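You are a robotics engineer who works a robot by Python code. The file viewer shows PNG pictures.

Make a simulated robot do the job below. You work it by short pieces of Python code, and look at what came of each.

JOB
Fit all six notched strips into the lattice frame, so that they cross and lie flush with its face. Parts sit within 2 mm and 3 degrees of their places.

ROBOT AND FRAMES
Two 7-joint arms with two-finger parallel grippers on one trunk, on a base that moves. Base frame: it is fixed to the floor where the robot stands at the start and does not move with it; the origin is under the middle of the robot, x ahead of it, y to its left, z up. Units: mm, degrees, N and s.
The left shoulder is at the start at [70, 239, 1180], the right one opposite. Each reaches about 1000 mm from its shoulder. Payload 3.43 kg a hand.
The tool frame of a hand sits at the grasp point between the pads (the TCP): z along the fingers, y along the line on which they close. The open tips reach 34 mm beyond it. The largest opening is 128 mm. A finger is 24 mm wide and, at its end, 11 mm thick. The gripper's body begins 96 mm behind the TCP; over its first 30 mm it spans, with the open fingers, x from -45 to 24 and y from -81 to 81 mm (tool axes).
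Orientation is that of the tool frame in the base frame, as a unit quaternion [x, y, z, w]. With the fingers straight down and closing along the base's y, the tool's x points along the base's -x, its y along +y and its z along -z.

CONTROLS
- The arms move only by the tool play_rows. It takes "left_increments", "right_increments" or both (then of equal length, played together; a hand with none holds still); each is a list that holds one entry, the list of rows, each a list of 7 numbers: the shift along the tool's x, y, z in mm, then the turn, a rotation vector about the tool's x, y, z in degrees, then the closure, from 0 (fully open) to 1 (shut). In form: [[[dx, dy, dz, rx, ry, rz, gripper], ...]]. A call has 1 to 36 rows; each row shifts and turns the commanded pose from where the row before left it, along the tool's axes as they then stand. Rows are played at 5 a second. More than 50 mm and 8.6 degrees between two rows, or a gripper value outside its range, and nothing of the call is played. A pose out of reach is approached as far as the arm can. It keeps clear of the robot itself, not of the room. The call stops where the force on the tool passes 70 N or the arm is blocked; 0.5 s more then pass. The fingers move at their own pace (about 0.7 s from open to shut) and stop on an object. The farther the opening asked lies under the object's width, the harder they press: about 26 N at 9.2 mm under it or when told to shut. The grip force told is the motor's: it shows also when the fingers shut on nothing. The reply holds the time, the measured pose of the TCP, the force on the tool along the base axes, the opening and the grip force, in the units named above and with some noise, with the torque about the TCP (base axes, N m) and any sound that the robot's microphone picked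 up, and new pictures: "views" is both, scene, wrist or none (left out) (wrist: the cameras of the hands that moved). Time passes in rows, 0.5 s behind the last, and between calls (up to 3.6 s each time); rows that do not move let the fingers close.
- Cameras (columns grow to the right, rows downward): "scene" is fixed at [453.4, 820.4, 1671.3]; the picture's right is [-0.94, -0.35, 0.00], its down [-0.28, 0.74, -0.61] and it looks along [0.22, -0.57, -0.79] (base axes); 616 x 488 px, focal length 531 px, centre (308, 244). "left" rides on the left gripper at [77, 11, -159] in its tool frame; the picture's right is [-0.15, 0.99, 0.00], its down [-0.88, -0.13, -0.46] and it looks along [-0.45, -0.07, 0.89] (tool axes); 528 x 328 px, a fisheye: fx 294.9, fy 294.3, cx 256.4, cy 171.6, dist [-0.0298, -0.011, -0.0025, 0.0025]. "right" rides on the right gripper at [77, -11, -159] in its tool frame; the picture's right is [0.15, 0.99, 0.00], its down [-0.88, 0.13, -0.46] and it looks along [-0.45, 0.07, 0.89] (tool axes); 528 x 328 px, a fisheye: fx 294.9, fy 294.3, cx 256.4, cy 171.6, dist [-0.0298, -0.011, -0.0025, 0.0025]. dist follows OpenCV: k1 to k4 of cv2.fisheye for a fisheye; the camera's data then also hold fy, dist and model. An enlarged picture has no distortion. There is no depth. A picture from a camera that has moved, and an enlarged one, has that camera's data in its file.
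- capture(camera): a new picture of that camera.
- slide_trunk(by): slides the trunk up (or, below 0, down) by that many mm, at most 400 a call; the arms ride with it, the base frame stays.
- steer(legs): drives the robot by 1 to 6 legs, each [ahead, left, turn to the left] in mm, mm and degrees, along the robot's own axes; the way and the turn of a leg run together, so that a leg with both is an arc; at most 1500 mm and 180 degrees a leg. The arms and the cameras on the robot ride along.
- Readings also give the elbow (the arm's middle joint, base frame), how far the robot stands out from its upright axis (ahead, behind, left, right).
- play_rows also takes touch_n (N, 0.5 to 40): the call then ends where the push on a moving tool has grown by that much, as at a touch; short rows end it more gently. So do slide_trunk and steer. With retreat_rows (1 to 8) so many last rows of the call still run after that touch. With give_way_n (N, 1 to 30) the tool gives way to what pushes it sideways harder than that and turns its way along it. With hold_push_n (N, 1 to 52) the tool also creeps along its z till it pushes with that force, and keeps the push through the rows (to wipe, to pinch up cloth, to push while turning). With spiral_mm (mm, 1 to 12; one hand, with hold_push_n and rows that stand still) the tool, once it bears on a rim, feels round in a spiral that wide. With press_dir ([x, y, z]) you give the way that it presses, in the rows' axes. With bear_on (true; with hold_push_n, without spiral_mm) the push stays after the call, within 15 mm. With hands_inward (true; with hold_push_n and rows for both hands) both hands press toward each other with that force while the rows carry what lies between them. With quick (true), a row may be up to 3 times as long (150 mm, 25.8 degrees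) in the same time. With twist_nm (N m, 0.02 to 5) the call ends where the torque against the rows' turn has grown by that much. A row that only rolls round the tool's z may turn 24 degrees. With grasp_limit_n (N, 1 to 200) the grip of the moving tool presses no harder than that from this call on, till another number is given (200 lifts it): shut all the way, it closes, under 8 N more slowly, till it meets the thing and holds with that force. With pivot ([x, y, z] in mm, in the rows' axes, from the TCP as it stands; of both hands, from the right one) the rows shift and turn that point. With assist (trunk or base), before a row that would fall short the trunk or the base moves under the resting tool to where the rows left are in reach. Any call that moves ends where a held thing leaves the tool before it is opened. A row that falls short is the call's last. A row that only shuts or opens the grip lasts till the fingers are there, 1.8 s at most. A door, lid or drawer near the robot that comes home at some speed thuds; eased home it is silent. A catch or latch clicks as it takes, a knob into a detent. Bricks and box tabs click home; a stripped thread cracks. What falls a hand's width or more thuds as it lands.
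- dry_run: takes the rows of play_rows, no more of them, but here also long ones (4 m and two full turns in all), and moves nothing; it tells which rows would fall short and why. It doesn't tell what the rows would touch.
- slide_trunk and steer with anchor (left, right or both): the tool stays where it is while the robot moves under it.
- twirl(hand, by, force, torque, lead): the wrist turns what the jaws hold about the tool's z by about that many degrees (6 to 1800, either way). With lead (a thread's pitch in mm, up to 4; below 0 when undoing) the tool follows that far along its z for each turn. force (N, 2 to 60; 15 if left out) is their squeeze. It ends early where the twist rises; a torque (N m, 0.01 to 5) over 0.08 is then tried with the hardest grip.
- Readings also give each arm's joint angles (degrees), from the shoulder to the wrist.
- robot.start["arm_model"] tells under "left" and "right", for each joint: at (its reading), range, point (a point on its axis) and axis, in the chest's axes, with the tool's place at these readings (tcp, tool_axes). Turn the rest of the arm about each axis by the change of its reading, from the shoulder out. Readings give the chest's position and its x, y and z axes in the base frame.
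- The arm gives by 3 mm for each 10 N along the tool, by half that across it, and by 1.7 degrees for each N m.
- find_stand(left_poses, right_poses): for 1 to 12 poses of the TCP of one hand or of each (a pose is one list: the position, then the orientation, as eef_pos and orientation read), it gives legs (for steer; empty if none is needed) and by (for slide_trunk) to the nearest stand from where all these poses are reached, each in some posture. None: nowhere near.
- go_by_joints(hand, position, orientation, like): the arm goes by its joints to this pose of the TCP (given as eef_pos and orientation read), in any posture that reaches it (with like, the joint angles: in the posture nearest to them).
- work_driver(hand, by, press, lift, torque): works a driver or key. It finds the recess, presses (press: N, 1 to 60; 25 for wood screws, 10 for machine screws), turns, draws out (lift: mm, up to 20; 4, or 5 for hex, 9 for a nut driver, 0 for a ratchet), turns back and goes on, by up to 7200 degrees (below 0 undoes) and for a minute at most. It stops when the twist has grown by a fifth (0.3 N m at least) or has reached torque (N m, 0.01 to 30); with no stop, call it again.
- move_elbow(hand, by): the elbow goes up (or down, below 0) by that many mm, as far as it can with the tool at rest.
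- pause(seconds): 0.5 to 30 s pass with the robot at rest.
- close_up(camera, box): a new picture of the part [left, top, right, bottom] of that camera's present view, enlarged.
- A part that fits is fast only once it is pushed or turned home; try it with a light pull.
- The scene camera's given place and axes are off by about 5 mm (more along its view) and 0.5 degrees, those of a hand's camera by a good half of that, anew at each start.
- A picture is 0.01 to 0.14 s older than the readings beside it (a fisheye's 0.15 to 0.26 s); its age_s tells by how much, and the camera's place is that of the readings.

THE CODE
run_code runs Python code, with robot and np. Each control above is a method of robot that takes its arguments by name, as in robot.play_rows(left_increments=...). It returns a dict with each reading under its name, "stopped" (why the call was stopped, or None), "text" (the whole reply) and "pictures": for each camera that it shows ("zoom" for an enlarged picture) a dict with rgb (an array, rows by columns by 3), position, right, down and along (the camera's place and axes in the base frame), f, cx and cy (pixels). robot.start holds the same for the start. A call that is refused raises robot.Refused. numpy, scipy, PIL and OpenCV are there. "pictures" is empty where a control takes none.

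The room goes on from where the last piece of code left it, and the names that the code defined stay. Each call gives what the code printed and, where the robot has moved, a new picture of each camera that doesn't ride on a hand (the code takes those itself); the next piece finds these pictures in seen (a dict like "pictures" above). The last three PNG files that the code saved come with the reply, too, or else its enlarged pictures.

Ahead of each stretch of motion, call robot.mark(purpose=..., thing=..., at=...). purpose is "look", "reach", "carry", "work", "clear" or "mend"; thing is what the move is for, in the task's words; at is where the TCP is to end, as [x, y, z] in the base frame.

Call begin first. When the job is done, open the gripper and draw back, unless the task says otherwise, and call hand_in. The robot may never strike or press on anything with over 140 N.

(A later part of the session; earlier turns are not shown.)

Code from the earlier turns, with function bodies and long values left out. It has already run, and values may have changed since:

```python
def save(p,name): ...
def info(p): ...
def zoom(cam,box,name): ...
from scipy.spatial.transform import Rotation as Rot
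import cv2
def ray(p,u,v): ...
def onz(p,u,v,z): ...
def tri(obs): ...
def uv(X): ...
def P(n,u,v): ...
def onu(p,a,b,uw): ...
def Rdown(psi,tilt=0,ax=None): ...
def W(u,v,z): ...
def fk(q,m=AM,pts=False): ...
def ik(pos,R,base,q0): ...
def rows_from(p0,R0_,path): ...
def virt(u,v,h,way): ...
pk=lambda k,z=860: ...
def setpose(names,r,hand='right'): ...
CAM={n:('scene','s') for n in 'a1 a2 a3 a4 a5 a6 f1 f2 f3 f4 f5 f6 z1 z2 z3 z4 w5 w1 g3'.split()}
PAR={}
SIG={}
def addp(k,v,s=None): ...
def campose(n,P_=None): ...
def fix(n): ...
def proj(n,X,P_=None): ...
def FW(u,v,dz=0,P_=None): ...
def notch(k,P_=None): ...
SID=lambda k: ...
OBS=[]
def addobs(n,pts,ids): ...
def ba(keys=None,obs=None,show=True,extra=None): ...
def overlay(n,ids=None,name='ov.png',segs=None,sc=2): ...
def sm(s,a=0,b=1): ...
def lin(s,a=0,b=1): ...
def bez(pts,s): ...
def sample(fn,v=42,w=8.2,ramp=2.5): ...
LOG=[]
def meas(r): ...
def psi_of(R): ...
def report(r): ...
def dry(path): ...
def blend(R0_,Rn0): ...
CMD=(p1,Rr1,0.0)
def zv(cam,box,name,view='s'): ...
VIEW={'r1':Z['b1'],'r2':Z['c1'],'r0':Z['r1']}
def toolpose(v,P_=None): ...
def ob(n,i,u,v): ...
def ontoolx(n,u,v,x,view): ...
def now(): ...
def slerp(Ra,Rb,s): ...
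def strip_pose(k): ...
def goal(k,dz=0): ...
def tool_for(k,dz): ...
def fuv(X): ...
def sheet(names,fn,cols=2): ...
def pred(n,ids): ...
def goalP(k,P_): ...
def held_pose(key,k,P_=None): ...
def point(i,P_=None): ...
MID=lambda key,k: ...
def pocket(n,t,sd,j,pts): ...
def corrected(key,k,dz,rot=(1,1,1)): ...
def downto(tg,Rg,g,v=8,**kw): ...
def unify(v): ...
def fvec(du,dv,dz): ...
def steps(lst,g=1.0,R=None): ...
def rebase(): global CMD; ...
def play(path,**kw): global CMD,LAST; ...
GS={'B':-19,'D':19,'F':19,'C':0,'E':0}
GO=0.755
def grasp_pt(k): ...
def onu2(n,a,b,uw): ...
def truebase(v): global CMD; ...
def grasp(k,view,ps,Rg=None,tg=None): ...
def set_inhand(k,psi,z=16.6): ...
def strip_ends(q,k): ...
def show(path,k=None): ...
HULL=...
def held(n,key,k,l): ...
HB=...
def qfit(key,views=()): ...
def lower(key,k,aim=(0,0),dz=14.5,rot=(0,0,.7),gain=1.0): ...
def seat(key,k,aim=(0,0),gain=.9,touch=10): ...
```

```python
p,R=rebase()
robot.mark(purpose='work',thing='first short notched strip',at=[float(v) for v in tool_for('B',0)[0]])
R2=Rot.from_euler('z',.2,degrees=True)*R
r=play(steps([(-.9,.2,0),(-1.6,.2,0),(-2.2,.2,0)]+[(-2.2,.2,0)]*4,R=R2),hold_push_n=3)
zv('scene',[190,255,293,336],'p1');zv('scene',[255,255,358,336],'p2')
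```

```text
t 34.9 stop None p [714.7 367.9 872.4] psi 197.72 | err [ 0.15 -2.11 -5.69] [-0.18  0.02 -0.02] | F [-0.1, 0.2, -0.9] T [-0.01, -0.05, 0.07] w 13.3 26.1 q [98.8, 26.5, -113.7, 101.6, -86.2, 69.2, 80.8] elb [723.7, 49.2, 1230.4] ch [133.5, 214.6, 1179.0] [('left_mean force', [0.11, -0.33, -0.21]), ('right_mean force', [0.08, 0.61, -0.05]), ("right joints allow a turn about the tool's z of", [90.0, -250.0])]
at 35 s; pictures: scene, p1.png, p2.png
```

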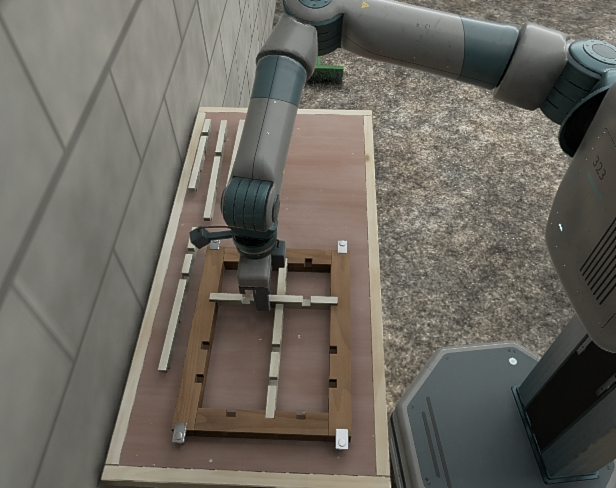

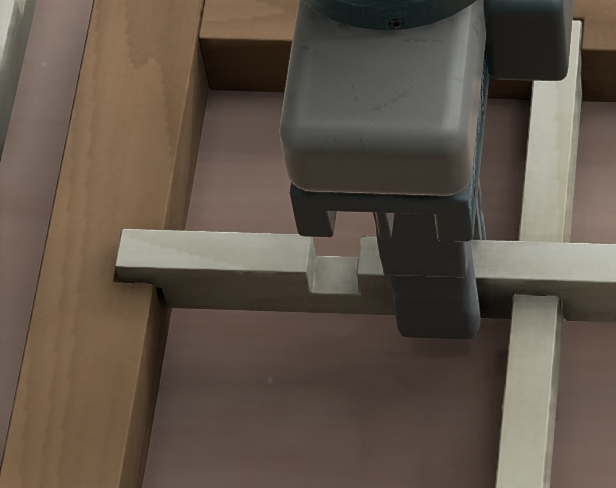

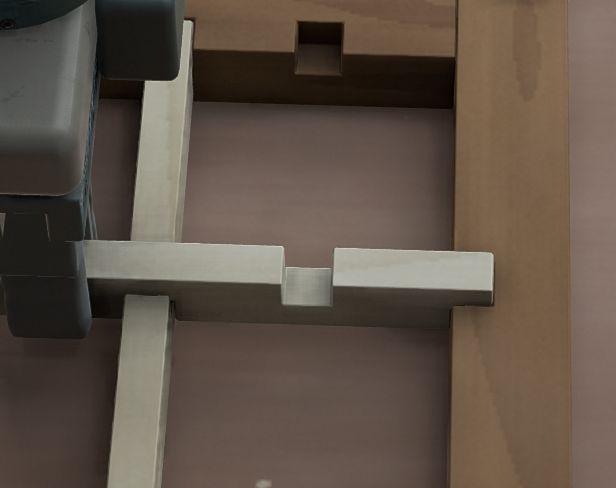

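```python
p,R=rebase()
r=play(steps([(0,0,-2.5),(0,0,-5),(0,0,-7),(0,0,-9),(0,0,-11),(0,0,-12.5)]),touch_n=10)
zv('scene',[190,255,293,336],'q1');zv('scene',[255,255,358,336],'q2')
```

```text
t 37.0 stop stopped in row 6 (right hand): the force on the tool changed by as much as was asked; the commanded pose now lies on the row's line, as far along as the tool got p [713.5 368.2 866.4] psi 197.72 | err [-0.92 -1.13  6.98] [ 0.2  -0.24  0.1 ] | F [-1.9, 2.2, 1.8] T [0.06, -0.07, 0.04] w 13.3 25.7 q [98.2, 26.6, -113.8, 101.5, -86.9, 68.8, 80.9] elb [723.8, 49.8, 1223.0] ch [133.2, 214.8, 1178.9] [("right joints allow a turn about the tool's z of", [90.0, -250.0]), ('stopped in row 6 (right hand)', "the force on the tool changed by as much as was asked; the commanded pose now lies on the row's line, as far along as the tool got")]
at 37 s; pictures: scene, q1.png, q2.png
```

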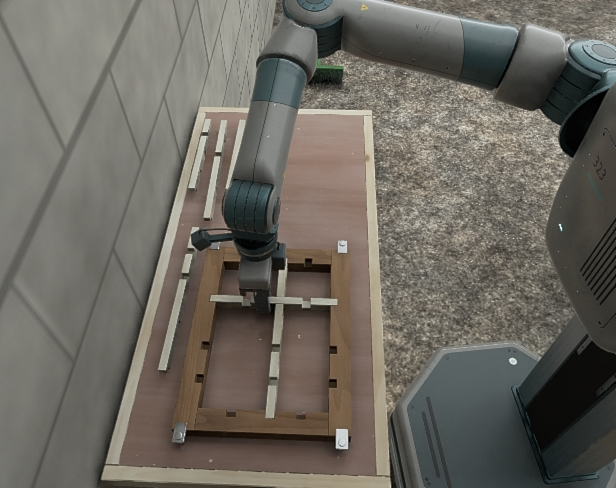

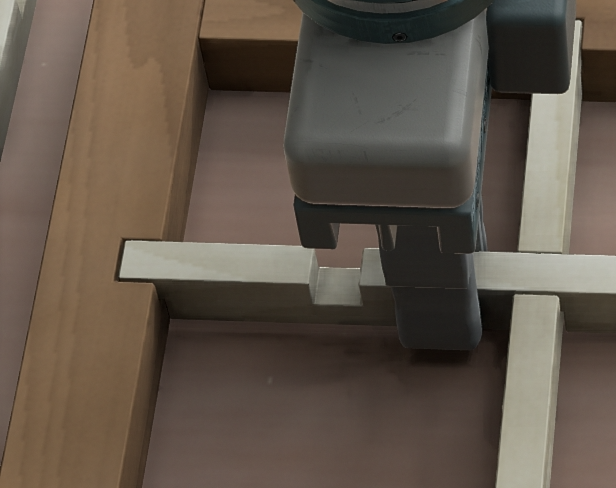

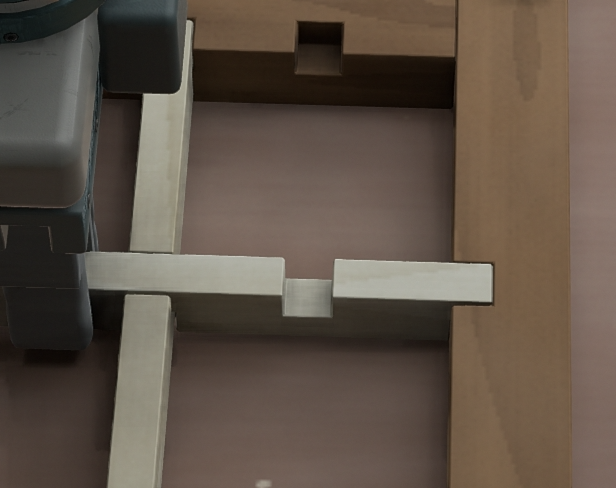

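```python
p,R=rebase();gp=grasp_pt('C');tg=gp+[0,0,40];ps0=psi_of(R);ps1=PAR['sC'][2];b0=blend(R,Rdown(ps0))
path=[(p,R,GO)]+sample(lambda s:(bez([p,p+[0,0,60],p+[0,0,70],p+[0,0,70],tg+[0,0,40],tg+[0,0,25],tg],s),b0(s)*Rdown(ps0+(ps1-ps0)*sm(s,.1,.85)),GO),v=30,ramp=3)
show(path)
if dry(path):
    robot.mark(purpose='reach',thing='second long notched strip',at=[float(v) for v in gp])
    r=play(path,views='wrist');save(r['pictures']['right'],'R.png')
    zv('scene',[130,215,350,345],'u0');VIEW['r12']=zv('right',[205,45,315,155],'u1','r12');zv('right',[195,115,320,240],'u2','r12');pred('u1',SID('C'));pred('u2',SID('C'))
```

```text
[[ 17 -59  17 198 122]
 [ 17 -59  24 198 122]
 [ 18 -59  41 198 122]
 [ 20 -60  64 193 126]
 [ 26 -60  74 185 134]
 [ 33 -61  78 177 141]
 [ 42 -62  81 169 148]
 [ 52 -63  83 161 154]
 [ 64 -64  84 153 159]
 [ 77 -66  84 145 164]
 [ 91 -67  84 136 168]
 [108 -69  83 128 177]
 [126 -71  81 120 194]
 [146 -73  78 112 213]
 [168 -75  68 107 233]
 [174 -76  55 107 240]
 [175 -76  50 107 240]]
17 every row is in reach
t 41.1 stop None p [866.2 400.5 896.5] psi 107.09 | err [-1.79 -0.82 -2.68] [ 0.04  0.25 -0.  ] | F [-0.4, 0.3, 0.1] T [0.0, 0.01, -0.02] w 31.2 0.0 q [97.7, 18.8, -114.4, 65.6, -73.6, 73.3, 141.4] elb [716.0, 108.3, 1222.6] ch [133.7, 214.8, 1178.9] [("right joints allow a turn about the tool's z of", [30.0, -310.0])]
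u1 [((1, -1, -1), (245, 179)), ((1, -1, 1), (327, 192)), ((1, 1, -1), (231, 275)), ((1, 1, 1), (310, 286))]
u2 []
at 41 s; pictures: scene, u0.png, u1.png, u2.png
```

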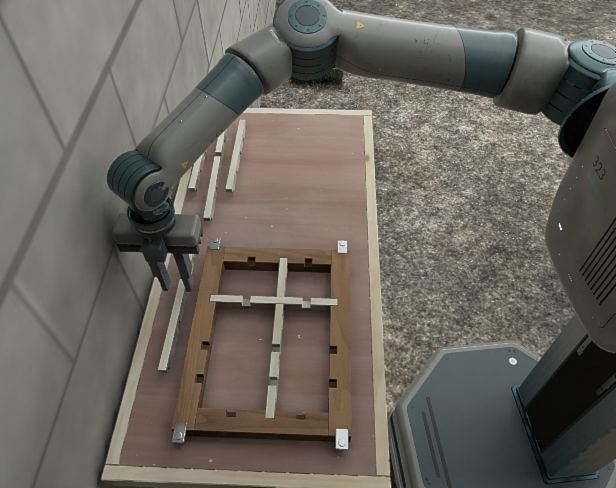

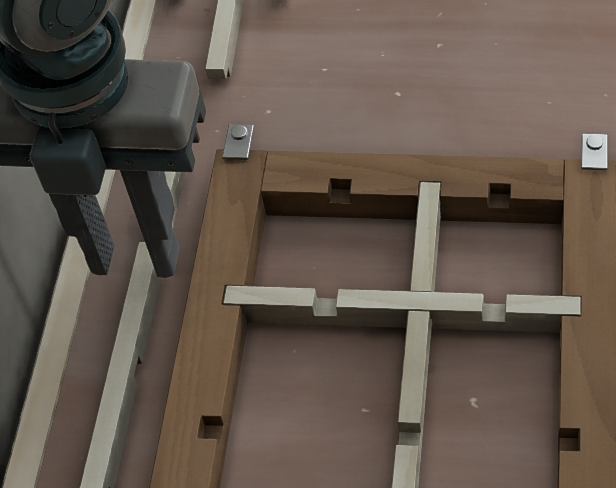

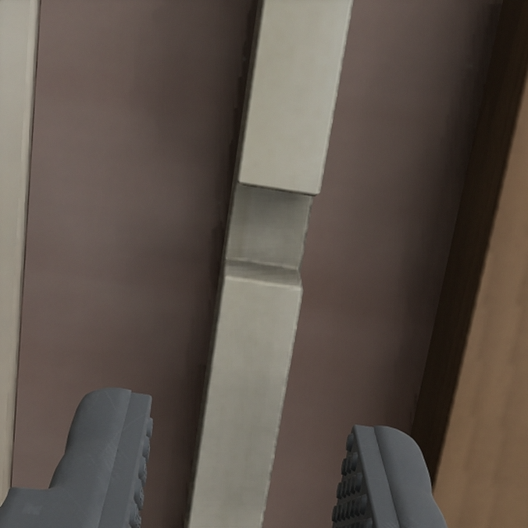

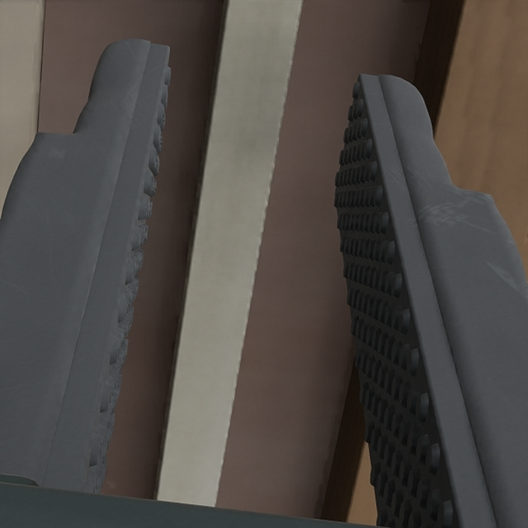

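```python
for i,q in [((1,-1,-1),(238,181)),((1,-1,1),(319,194)),((1,1,-1),(224,277)),((1,1,1),(302,288))]: ob('u1',('s','C')+i,*q)
def vfit(v): ba(keys=['v_'+v],obs=[o for o in OBS if CAM[o[0]][1]==v]);print(toolpose(v)[0])
vfit('r12')
r=grasp('C','r12',PAR['sC'][2])
VIEW['r13']=zv('right',[200,0,335,135],'v1','r13');pred('v1',SID('C'))
```

```text
v_r12 [ 0.86 -0.19 -0.09  0.02  0.09  0.02] +- [0.45 0.42 0.66 0.1  0.12 0.12]
u1 0.6/1.0; [867.64 401.63 896.19]
t 43.2 stop None p [868.3 401.3 861.9] psi 107.15 | err [ 0.31 -0.02  2.72] [-0.21  0.3   0.07] | F [-0.7, 0.0, 0.6] T [0.13, 0.05, 0.01] w 13.0 25.8 q [94.9, 18.2, -115.1, 64.3, -74.9, 71.2, 141.1] elb [718.2, 111.4, 1203.6] ch [133.8, 214.7, 1178.9] [('left_mean force', [0.15, 0.17, 0.13]), ('right_mean force', [-0.05, -0.28, 0.31]), ("right joints allow a turn about the tool's z of", [30.0, -310.0])]
v1 [((1, -1, -1), (225, 373)), ((1, -1, 1), (295, 384)), ((1, 1, -1), (213, 453)), ((1, 1, 1), (280, 463)), ((2, -1, 1), (363, 11)), ((2, 1, -1), (265, 106)), ((2, 1, 1), (343, 120))]
at 43 s; pictures: scene, v1.png
```

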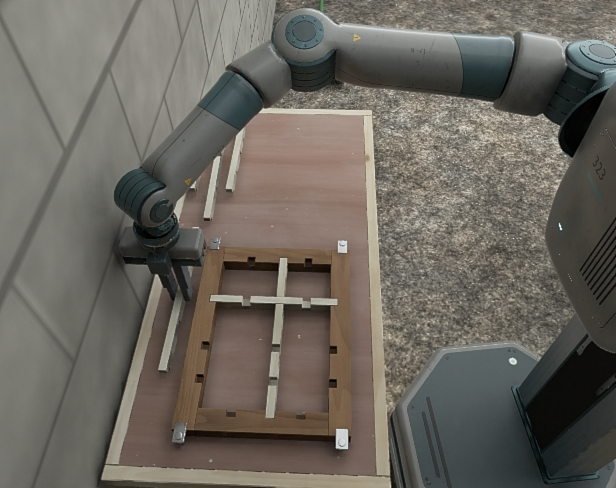

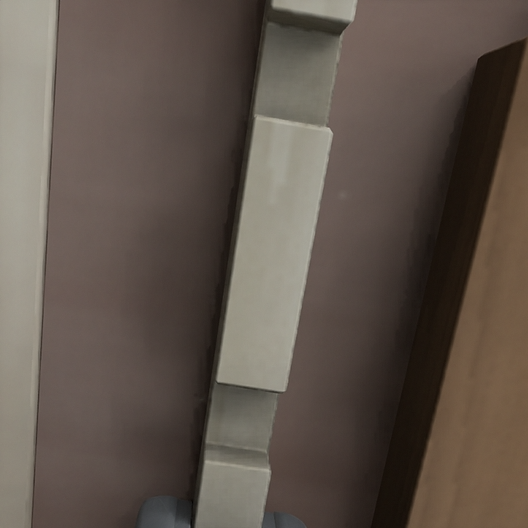

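```python
HC=[((1,-1,-1),(217,381)),((1,-1,1),(286,392)),((1,1,-1),(204,460)),((1,1,1),(271,469)),((2,-1,1),(351,22)),((2,-1,-1),(271,7)),((2,1,-1),(255,115)),((2,1,1),(332,129))]
for i,q in HC: ob('v1',('s','C')+i,*q)
vfit('r13')
def inhand_from(view,k):
    o,Rt=toolpose(view);Rt=Rot.from_matrix(Rt);sp,sR=strip_pose(k);I=(Rt.inv().apply(sp-o),Rt.inv()*sR);print('in hand',I[0],I[1].as_euler('xyz',degrees=True));return I
INH=inhand_from('r13','C')
p,R=rebase();tg,Rg=tool_for('C',29);ps0=psi_of(R);ps1=psi_of(Rg);b0=blend(R,Rdown(ps0));b1=blend(Rg,Rdown(ps1));print(tg,ps0,ps1)
def fn(s):
    xy=p+(tg-p)*sm(s,.06,.62);z=p[2]+(tg[2]+22-p[2])*(1-(1-lin(s,0,.25))**2)-22*sm(s,.7,1)
    return np.r_[xy[:2],z],b0(s)*b1(1-s)*Rdown(ps0+(ps1-ps0)*sm(s,.12,.95)),1.0
path=sample(fn,v=30,ramp=3);show(path,'C')
if dry(path) and max(strip_ends(q,'C')[:,0].max() for q in path)<228:
    robot.mark(purpose='carry',thing='second long notched strip',at=[float(v) for v in tool_for('C',0)[0]])
    r=play(path,views='wrist');save(r['pictures']['right'],'R.png')
```

```text
v_r13 [ 1.37 -0.9  -0.56  0.1   0.09  0.05] +- [0.4  0.41 0.38 0.12 0.12 0.1 ]
v1 0.8/1.2; [868.82 400.33 861.19]
in hand [-1.28  0.42 18.3 ] [179.74   0.27 179.95]
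[725.35 436.55 896.1 ] 107.09536538253231 287.60365545282264
[[ 176  -76   20  107  242  174 -230  -23  177   81  -22]
 [ 176  -76   36  107  241  174 -230   -6  177   81   -6]
 [ 167  -70   60  108  233  167 -225   17  167   86   18]
 [ 149  -59   69  115  217  169 -212   26  127   96   27]
 [ 135  -51   69  123  204  176 -199   26   92  100   28]
 [ 122  -43   69  131  192  184 -184   26   59  100   28]
 [ 111  -36   69  139  192  192 -167   26   28   97   28]
 [ 101  -30   69  147  192  200 -149   26    0   90   28]
 [  92  -25   69  156  190  206 -128   26  -25   80   28]
 [  83  -19   69  164  187  211 -106   26  -47   68   28]
 [  76  -15   69  172  183  214  -83   26  -65   54   28]
 [  69  -11   69  180  178  215  -59   26  -80   37   28]
 [  63   -7   69  188  172  215  -34   26  -92   20   28]
 [  58   -4   69  196  164  212   -9   26  -99    1   28]
 [  54   -2   69  204  159  207   15   26 -102  -19   28]
 [  51    0   69  212  155  201   38   26 -101  -39   28]
 [  50    1   69  220  150  192   59   27  -95  -59   27]
 [  49    1   69  228  145  183   79   27  -86  -78   27]
 [  49    1   69  236  138  171   97   27  -74  -96   27]
 [  49    1   69  244  129  156  113   27  -59 -112   27]
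 [  49    1   69  252  118  139  126   27  -42 -126   27]
 [  49    1   68  260  118  121  138   25  -23 -138   26]
 [  49    1   65  268  119  101  146   23   -3 -147   23]
 [  49    1   61  276  118   80  152   19   18 -152   19]
 [  49    1   56  283  116   63  155   14   37 -155   14]
 [  49    1   51  287  114   52  155    9   48 -155    9]
 [  49    1   47  288  114   50  155    5   50 -155    5]]
27 every row is in reach
t 49.1 stop None p [724.1 433.3 895.1] psi 287.57 | err [-1.25 -3.25 -1.  ] [-0.15  0.03 -0.04] | F [-0.1, -0.2, -0.6] T [-0.05, 0.01, 0.0] w 13.0 26.6 q [96.1, 19.7, -106.6, 90.9, -84.6, 75.2, -12.1] elb [718.7, 101.6, 1215.9] ch [133.5, 214.9, 1179.4] [("right joints allow a turn about the tool's z of", [200.0, -160.0])]
at 49 s; pictures: scene, R.png
```

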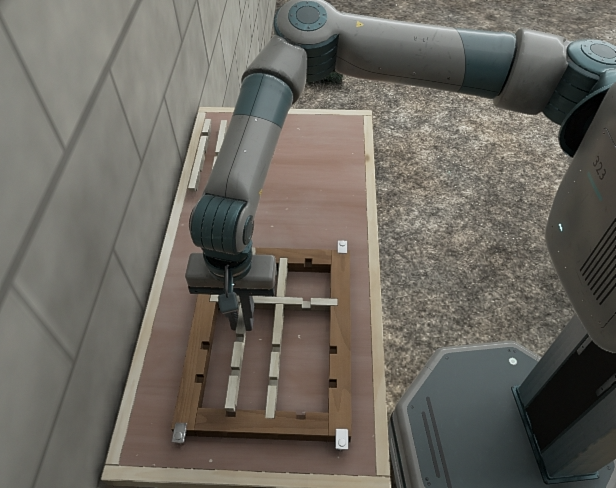

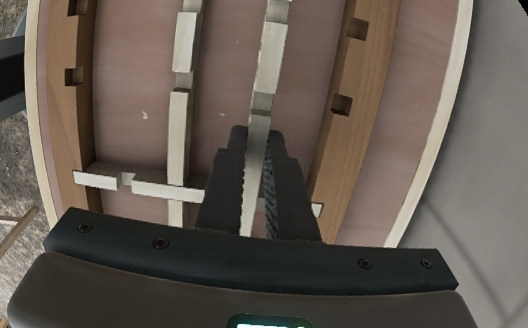

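```python
def fishproj(X):
    p=robot.capture(camera='right')['pictures']['right'];R=np.array([p['right'],p['down'],p['along']]).T;d=PAR['right'];o=p['position']+R@d[:3];R=R@Rot.from_rotvec(np.radians(d[3:])).as_matrix()
    Y=(np.atleast_2d(X)-o)@R;K=np.array([[p['f'],0,p['cx']],[0,p['fy'],p['cy']],[0,0,1.]])
    return cv2.fisheye.distortPoints((Y[:,:2]/Y[:,2:])[None],K,np.array(p['dist'],float))[0]
def zpock(name,view,pk_,h=33):
    q=fishproj(np.mean([point(pk_+(sg,bk)) for sg in(-1,1) for bk in(0,1)],0))[0]
    zv('right',[max(0,q[0]-h),max(0,q[1]-h),min(528,q[0]+h),min(328,q[1]+h)],name,view)
    print(name,pk_,[tuple(int(round(x)) for x in proj(name,point(pk_+c))[0]) for c in [(-1,0),(-1,1),(1,0),(1,1)]])
addp('mC',[0,0,28,0,0,0],[9,9,9,.4,.4,1])
zv('scene',[185,345,288,426],'w1');VIEW['r14']=zv('right',[200,0,335,135],'w2','r14')
for n,k in [('w3',('pv',1,1)),('w4',('pv',1,2)),('w6',('pv',-1,1))]: zpock(n,'r14',k)
pred('w1',MID('mC','C'))
sheet(['w1'],'s0.png',1);sheet(['w2'],'s1.png',1);sheet(['w3','w4','w6'],'s2.png')
```

```text
w3 ('pv', 1, 1) [(168, 342), (280, 359), (209, 197), (324, 214)]
w4 ('pv', 1, 2) [(165, 348), (266, 365), (208, 195), (313, 213)]
w6 ('pv', -1, 1) [(355, 349), (281, 338), (338, 252), (260, 241)]
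w1 [((-1, -1, -1), (287, 389)), ((-1, -1, 1), (234, 387)), ((2, -1, -1), (312, 194)), ((2, -1, 1), (262, 192)), ((2, 1, -1), (319, 140)), ((2, 1, 1), (269, 138))]
at 49 s; pictures: s0.png, s1.png, s2.png
```

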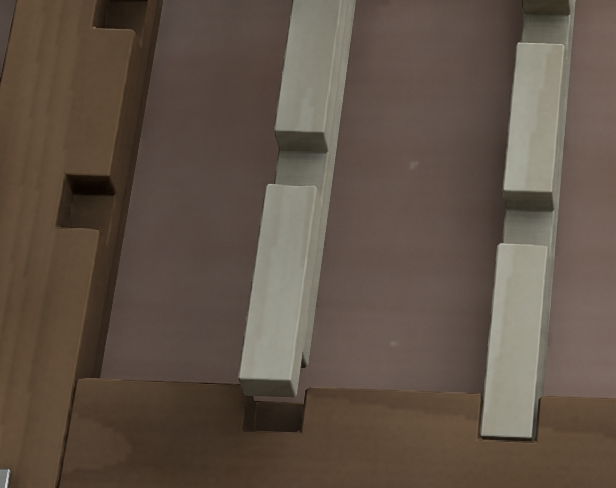

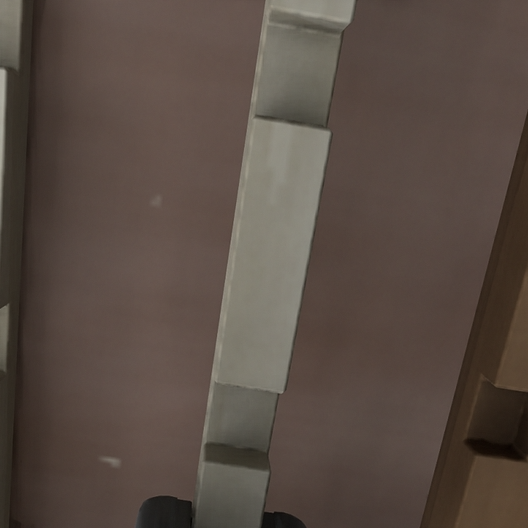

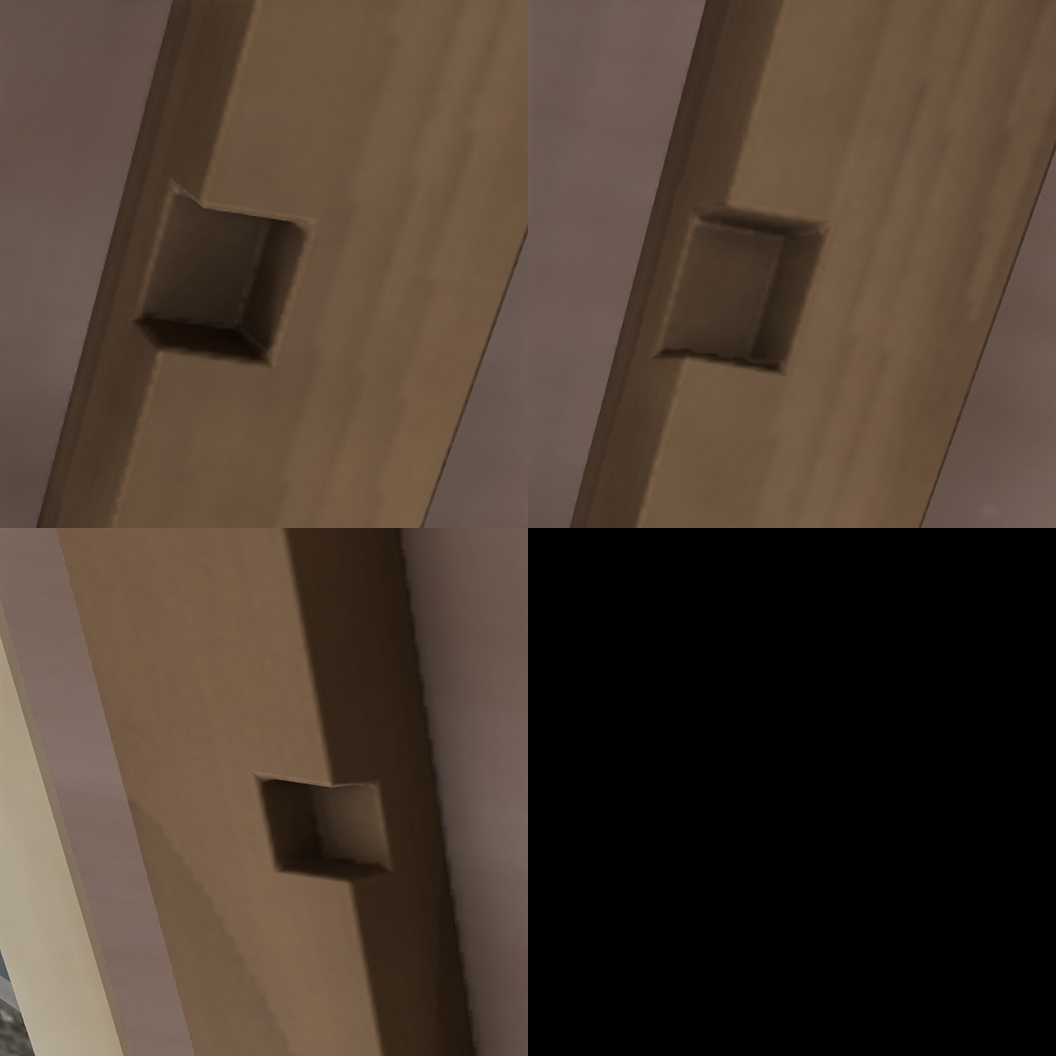

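```python
HC=[((1,-1,-1),(216,382)),((1,-1,1),(285,393)),((1,1,-1),(203,460)),((1,1,1),(270,470)),((2,-1,1),(350,24)),((2,-1,-1),(270,9)),((2,1,-1),(254,116)),((2,1,1),(330,130))]
held('w2','mC','C',HC)
held('w1','mC','C',[((-1,-1,-1),(292,380)),((-1,-1,1),(239,378)),((2,-1,-1),(317,186)),((2,-1,1),(267,184)),((2,1,-1),(324,132)),((2,1,1),(275,130))])
pocket('w3','pv',1,1,[(159,349),(271,366),(202,203),(317,220)]);pocket('w4','pv',1,2,[(155,359),(256,376),(200,204),(303,222)]);pocket('w6','pv',-1,1,[(349,354),(275,343),(332,257),(254,245)])
qfit('mC',['r14']);print(toolpose('r14')[0])
```

```text
mC [-1.32 -2.34 28.02 -0.    0.   -0.12] +- [0.22 0.1  0.55 0.27 0.39 0.12]
v_r14 [-0.09 -0.47 -0.2   0.09  0.23  0.08] +- [0.35 0.36 0.19 0.1  0.07 0.04]
w1 0.3/0.5; w2 1.0/1.6; w3 1.8/3.1; w4 2.0/3.5; w6 0.6/0.9; [724.85 434.28 895.48]
at 49 s; pictures: none, as the robot has not moved
```

```python
truebase('r14');r=lower('mC','C',(-.15,0),dz=14.5,rot=(0,0,1))
addp('mC2',[0,0,14.5,0,0,0],[9,9,9,.4,.4,1])
zv('scene',[185,345,288,426],'x1');VIEW['r15']=zv('right',[200,0,335,135],'x2','r15')
for n,k in [('x3',('pv',1,1)),('x4',('pv',1,2)),('x6',('pv',-1,1))]: zpock(n,'r15',k)
pred('x1',MID('mC2','C'))
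sheet(['x1'],'s0.png',1);sheet(['x2'],'s1.png',1);sheet(['x3','x4','x6'],'s2.png')
```

```text
t 50.5 stop None p [724.4 436.1 880.8] psi 288.23 | err [-0.86 -0.77 -1.16] [ 0.01 -0.36  0.66] | F [-0.8, 0.0, -1.2] T [0.03, 0.01, 0.02] w 13.0 26.6 q [94.9, 19.2, -107.1, 90.3, -86.1, 74.2, -12.3] elb [718.2, 109.2, 1206.8] ch [133.6, 214.9, 1179.4] [("right joints allow a turn about the tool's z of", [200.0, -150.0])]
x3 ('pv', 1, 1) [(160, 345), (278, 363), (205, 194), (327, 213)]
x4 ('pv', 1, 2) [(162, 364), (261, 382), (206, 213), (310, 233)]
x6 ('pv', -1, 1) [(362, 346), (287, 335), (343, 251), (264, 238)]
x1 [((-1, -1, -1), (293, 408)), ((-1, -1, 1), (241, 406)), ((1, -1, -1), (343, 13)), ((1, -1, 1), (296, 11)), ((2, -1, -1), (317, 215)), ((2, -1, 1), (268, 213)), ((2, 1, -1), (324, 161)), ((2, 1, 1), (275, 159))]
at 50 s; pictures: scene, s0.png, s1.png, s2.png
```

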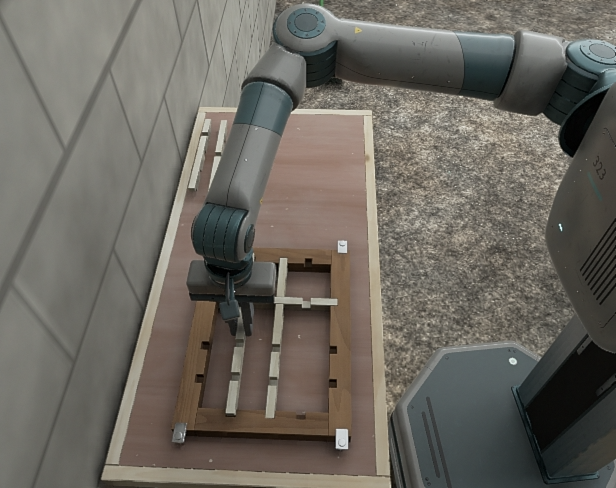

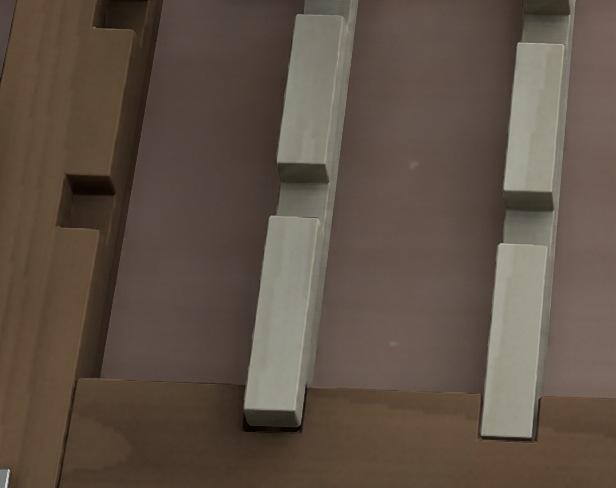

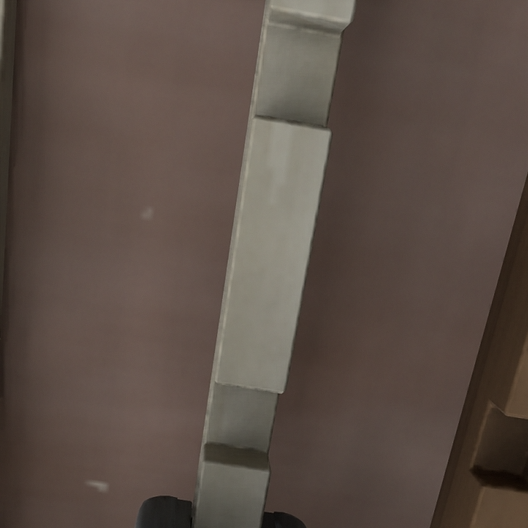

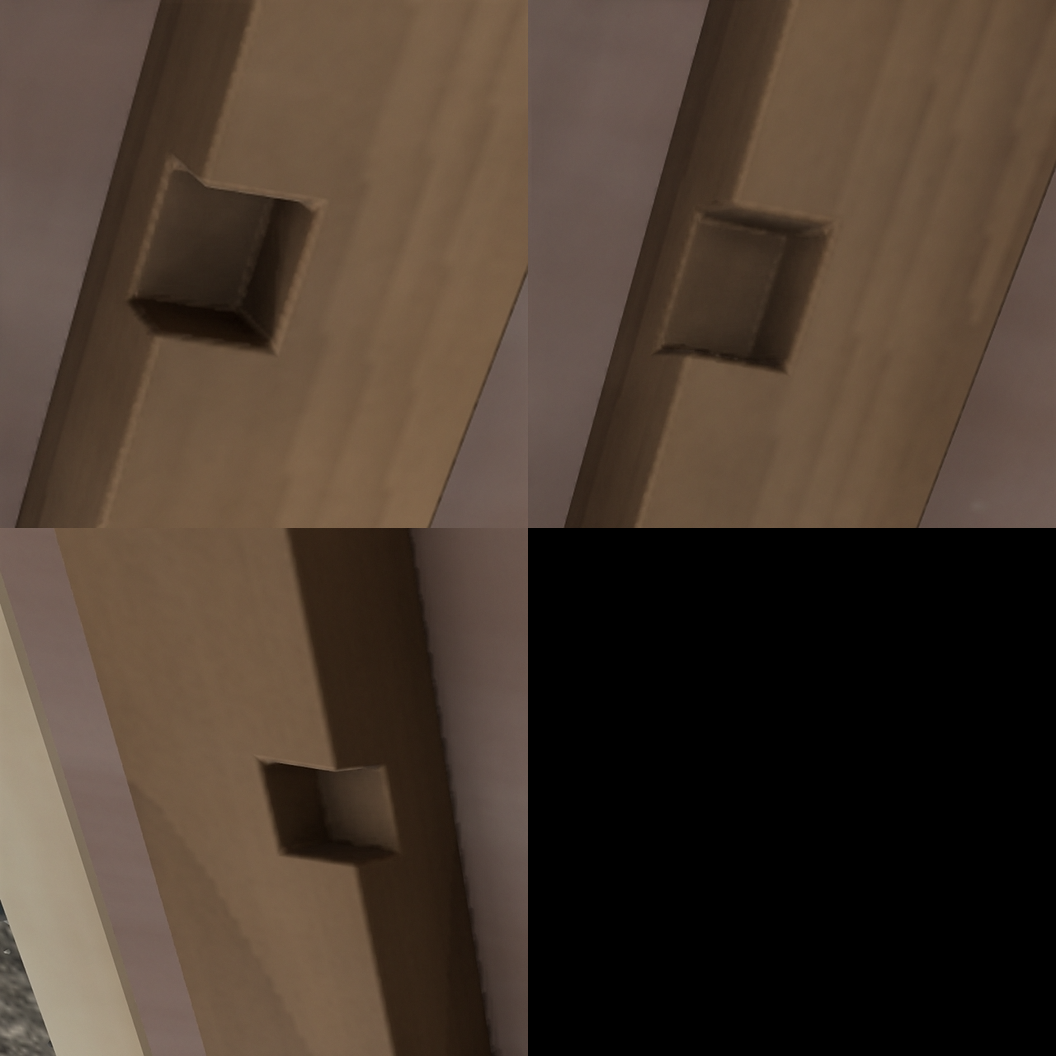

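```python
held('x2','mC2','C',HC)
held('x1','mC2','C',[((-1,-1,-1),(296,411)),((-1,-1,1),(244,409)),((2,-1,-1),(319,218)),((2,-1,1),(270,216)),((2,1,-1),(326,164)),((2,1,1),(277,162)),((1,-1,-1),(343,16)),((1,-1,1),(296,14))])
pocket('x3','pv',1,1,[(156,335),(275,354),(205,185),(326,204)]);pocket('x4','pv',1,2,[(159,355),(258,374),(204,204),(308,223)]);pocket('x6','pv',-1,1,[(355,338),(279,326),(336,242),(255,228)])
qfit('mC2',['r15']);print(toolpose('r15')[0],psi_of(Rot.from_matrix(toolpose('r15')[1])),psi_of(Rot.from_matrix(toolpose('r14')[1])))
```

```text
mC2 [ 0.06  0.21 13.3  -0.09 -0.02  0.32] +- [0.19 0.09 0.47 0.25 0.39 0.11]
v_r15 [ 0.54  0.81  0.72 -0.02  0.05 -0.1 ] +- [0.31 0.34 0.18 0.1  0.07 0.04]
x1 0.7/1.5; x2 1.2/2.4; x3 2.5/3.8; x4 0.9/1.6; x6 0.8/1.8; [725.38 437.14 880.74] 288.05845923082364 287.4496923504166
at 50 s; pictures: none, as the robot has not moved
```

```python
p,R=truebase('r15');R2=Rot.from_euler('z',-.42,degrees=True)*R
r=play(steps([(-.15,-.2,-z) for z in (.3,1.3,2.6,4.3,6.5,9,11.5,13.5,15,16.5)],R=R2),touch_n=6)
addp('fC',[0,0,0,0,0,0],[1,1,.2,.3,.3,.3])
zv('scene',[185,345,288,426],'y1');VIEW['r16']=zv('right',[200,0,335,135],'y2','r16');pred('y1',MID('fC','C'))
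```

```text
t 52.7 stop None p [725.  436.5 866.2] psi 287.73 | err [-0.3  -0.41  1.96] [-0.08  0.01  0.09] | F [0.0, -0.7, 3.1] T [-0.11, -0.04, 0.0] w 13.0 26.4 q [93.8, 18.9, -107.5, 89.8, -86.9, 73.5, -11.9] elb [721.9, 109.2, 1196.4] ch [133.2, 214.7, 1179.5] [("right joints allow a turn about the tool's z of", [180.0, -160.0])]
y1 [((-1, -1, -1), (299, 428)), ((-1, -1, 1), (248, 426)), ((1, -1, -1), (349, 36)), ((1, -1, 1), (302, 35)), ((2, -1, -1), (323, 237)), ((2, -1, 1), (274, 235)), ((2, 1, -1), (330, 183)), ((2, 1, 1), (282, 182))]
at 53 s; pictures: scene, y1.png, y2.png
```

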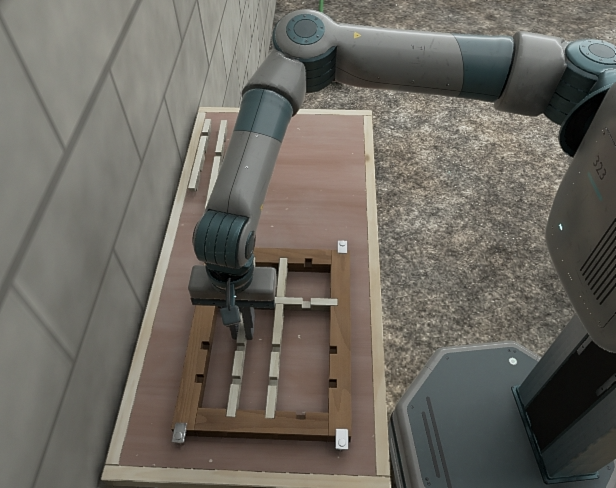

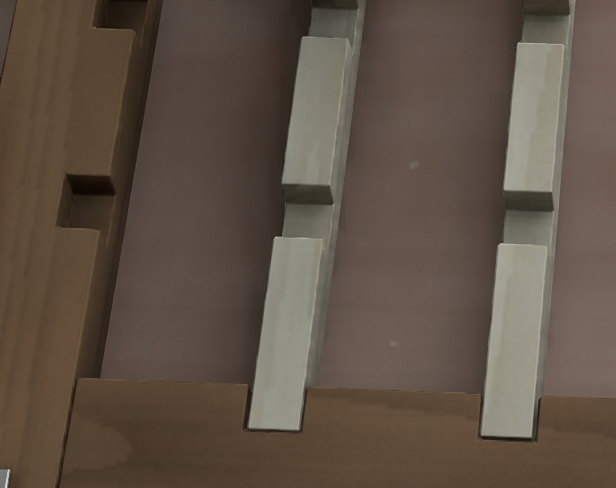

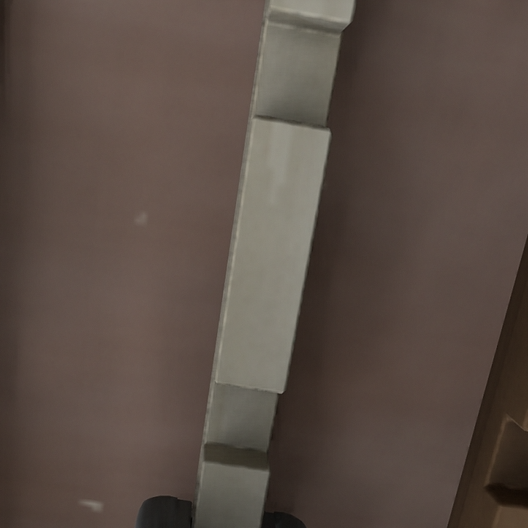

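```python
def tilted_grasp(k,th,h=8.5):
    o,sR=strip_pose(k);ax=sR.apply([1,0,0]);n=sR.apply([0,1,0])   # n points away from the wall
    piv=o+ax*GS[k]+n*6.9-[0,0,PAR['sd'][1]];T=Rot.from_rotvec(-np.radians(th)*ax)
    return piv+T.apply(-n*6.9+[0,0,h+34]),T*Rdown(PAR['s'+k][2]+180)
gp,Rg=tilted_grasp('D',10.5);print(fuv(gp),fuv(gp+Rg.apply([0,0,34])),max(fuv(gp+Rg.apply(x))[0] for x in HULL))
p,R=rebase();back=Rg.apply([0,0,-1]);tg=gp+back*38
path=[(p,R,GO)]+sample(lambda s:(bez([p,p+[0,0,60],p+[0,0,90],p+[0,0,90],tg+back*70,tg+back*45,tg],s),slerp(R,Rg,sm(s,.3,.8)),GO),v=38,ramp=3.5)
show(path)
if dry(path+[(gp,Rg,GO)]):
    robot.mark(purpose='reach',thing='second short notched strip',at=[float(v) for v in gp])
    r=play(path,views='wrist');save(r['pictures']['right'],'R.png')
    zv('scene',[200,235,303,316],'aa0');VIEW['r17']=zv('right',[190,0,340,150],'aa1','r17');zv('right',[195,125,320,250],'aa2','r17');pred('aa1',SID('D')+SID('E'));pred('aa2',SID('D'))
```

```text
[ 192.97 -436.84   13.49] [ 199.17 -436.83  -19.94] 239.41262891704918
[[  49    3   18  288  113]
 [  49    3   25  288  113]
 [  49    2   43  288  113]
 [  51   -3   70  288  115]
 [  59  -32   90  288  123]
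 [  69  -66   98  288  132]
 [  79 -101  102  288  140]
 [  89 -136  104  288  148]
 [  99 -171  105  288  156]
 [ 109 -206  105  288  164]
 [ 119 -241  105  288  172]
 [ 130 -276  104  288  180]
 [ 140 -311  102  288  189]
 [ 151 -345   99  288  198]
 [ 162 -380   94  288  208]
 [ 173 -413   85  288  219]
 [ 181 -433   70  288  228]
 [ 185 -437   56  288  232]
 [ 186 -437   51  288  232]]
20 every row is in reach
t 58.8 stop None p [986.9  60.2 893.7] psi 287.78 | err [-1.59 -0.42 -5.96] [0.46 0.22 0.07] | F [0.8, 0.5, -0.6] T [0.0, 0.0, -0.02] w 31.5 0.0 q [95.6, 55.8, -108.1, 75.3, -88.1, 68.1, -62.3] elb [684.3, -164.7, 1195.4] ch [133.4, 213.3, 1181.3] [("right joints allow a turn about the tool's z of", [230.0, -110.0])]
aa1 [((-1, 1, -1), (355, 81)), ((-1, 1, 1), (297, 70)), ((1, 1, -1), (121, 490)), ((1, 1, 1), (69, 487))]
aa2 [((0, -1, -1), (257, 415)), ((0, -1, 1), (199, 415)), ((0, 1, -1), (268, 358)), ((0, 1, 1), (208, 357))]
at 59 s; pictures: scene, aa0.png, aa1.png, aa2.png
```

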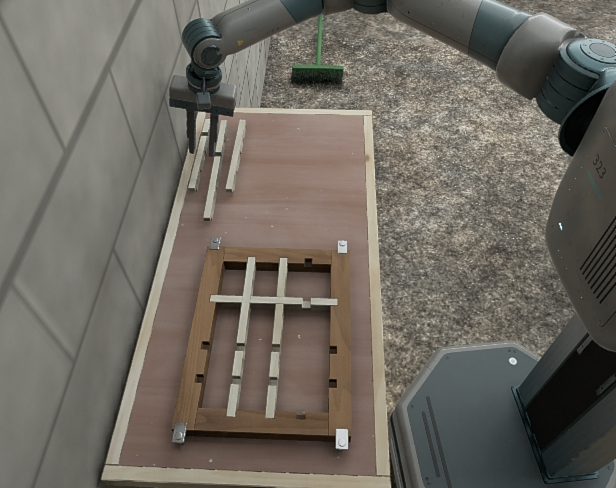

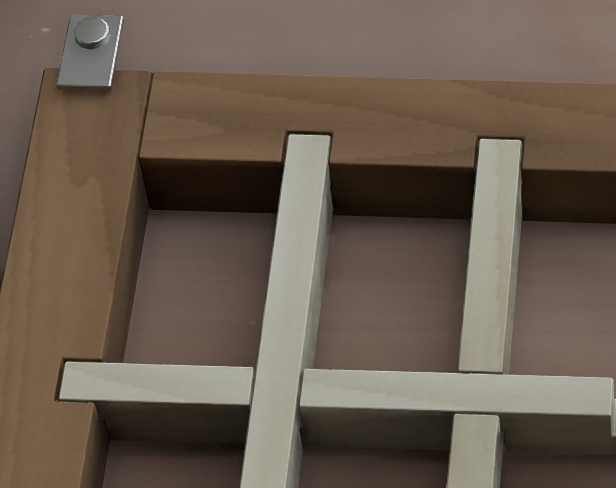

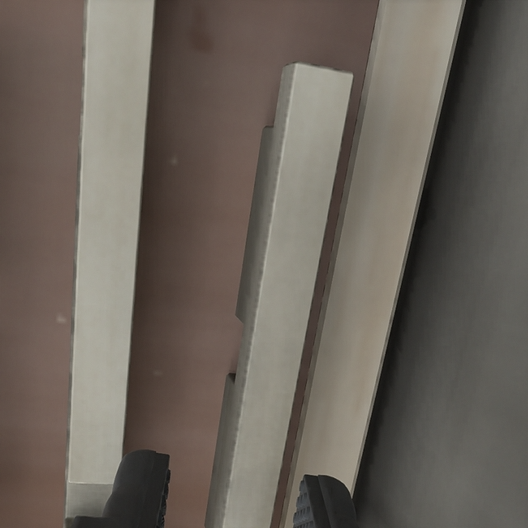

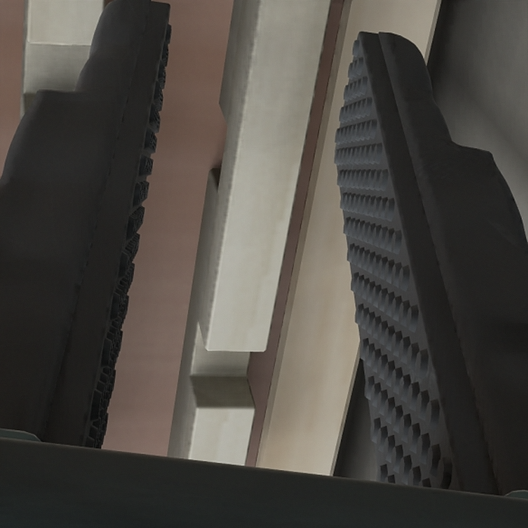

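```python
for i,q in [(('D',-1,1,-1),(353,73)),(('D',-1,1,1),(295,63)),(('E',1,1,1),(69,482))]: ob('aa1',('s',)+i,*q)
for i,q in [(('D',0,-1,-1),(255,408)),(('D',0,-1,1),(196,407)),(('D',0,1,-1),(266,351)),(('D',0,1,1),(206,350))]: ob('aa2',('s',)+i,*q)
SIG['v_r17']=(np.zeros(6),np.array([1,1,1,.15,.15,.15]));vfit('r17');print(now()[0])
o,Rt=toolpose('r17');print(fuv(o),np.degrees((Rot.from_matrix(Rt)*Rg.inv()).as_rotvec()))
zv('scene',[160,110,263,191],'aa3');print([proj('aa3',point(('h','r17',1,s,31.4)))[0] for s in(-1,1)])
```

```text
v_r17 [ 0.29  1.13 -0.1  -0.1   0.03  0.02] +- [0.51 0.6  0.29 0.13 0.12 0.08]
aa1 1.3/2.0; aa2 0.4/0.8; [987.57  59.59 894.18]
[986.8   60.58 893.34]
[ 184.86 -437.55   45.38] [0.26 0.15 0.01]
[array([289.72, 276.36]), array([201.14, 262.49])]
at 59 s; pictures: aa3.png
```

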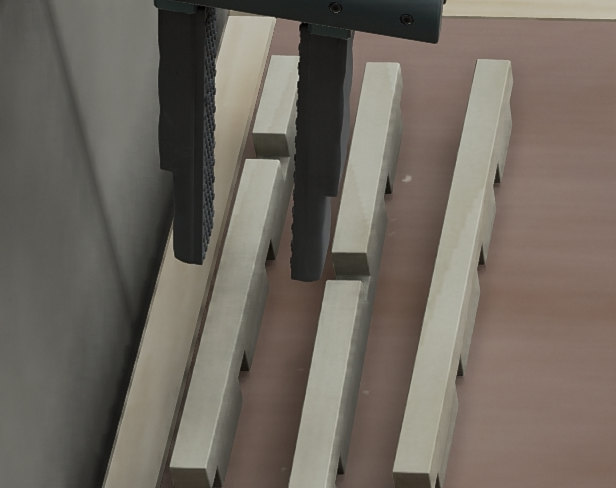

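```python
p,R=truebase('r17');dl=gp-p;lat=dl-back*(dl@back)
path=sample(lambda s:(p+lat*sm(s,0,.4)+back*(dl@back)*s,slerp(R,Rg,sm(s,0,.4)),GO),v=10,ramp=2)
r=play(path,touch_n=4)
if not r['stopped']: r=play([(gp,Rg,1.0)])
VIEW['r18']=zv('right',[200,0,335,135],'ab1','r18');zv('right',[195,125,320,250],'ab2','r18');zv('scene',[160,125,263,206],'ab3')
```

```text
t 60.7 stop None p [995.5  62.7 863.8] psi 287.80 | err [ 0.42 -0.02  1.51] [-0.12  0.22  0.09] | F [0.5, -0.2, 1.0] T [0.0, -0.01, -0.01] w 31.5 0.0 q [92.2, 53.9, -108.1, 71.9, -88.4, 65.5, -63.4] elb [688.8, -149.5, 1180.9] ch [133.5, 213.4, 1181.3] [("right joints allow a turn about the tool's z of", [230.0, -100.0])]
t 61.2 stop None p [995.7  62.8 864.2] psi 287.80 | err [0.62 0.08 1.91] [-0.12  0.22  0.09] | F [1.0, 0.5, 1.7] T [-0.03, 0.0, -0.01] w 13.4 26.3 q [92.2, 53.8, -108.0, 71.8, -88.4, 65.6, -63.5] elb [688.8, -149.5, 1180.9] ch [133.3, 213.4, 1181.3] [('left_mean force', [-0.16, 0.29, 0.29]), ('right_mean force', [0.06, 0.2, 0.8]), ("right joints allow a turn about the tool's z of", [230.0, -100.0])]
at 61 s; pictures: scene, ab1.png, ab2.png, ab3.png
```

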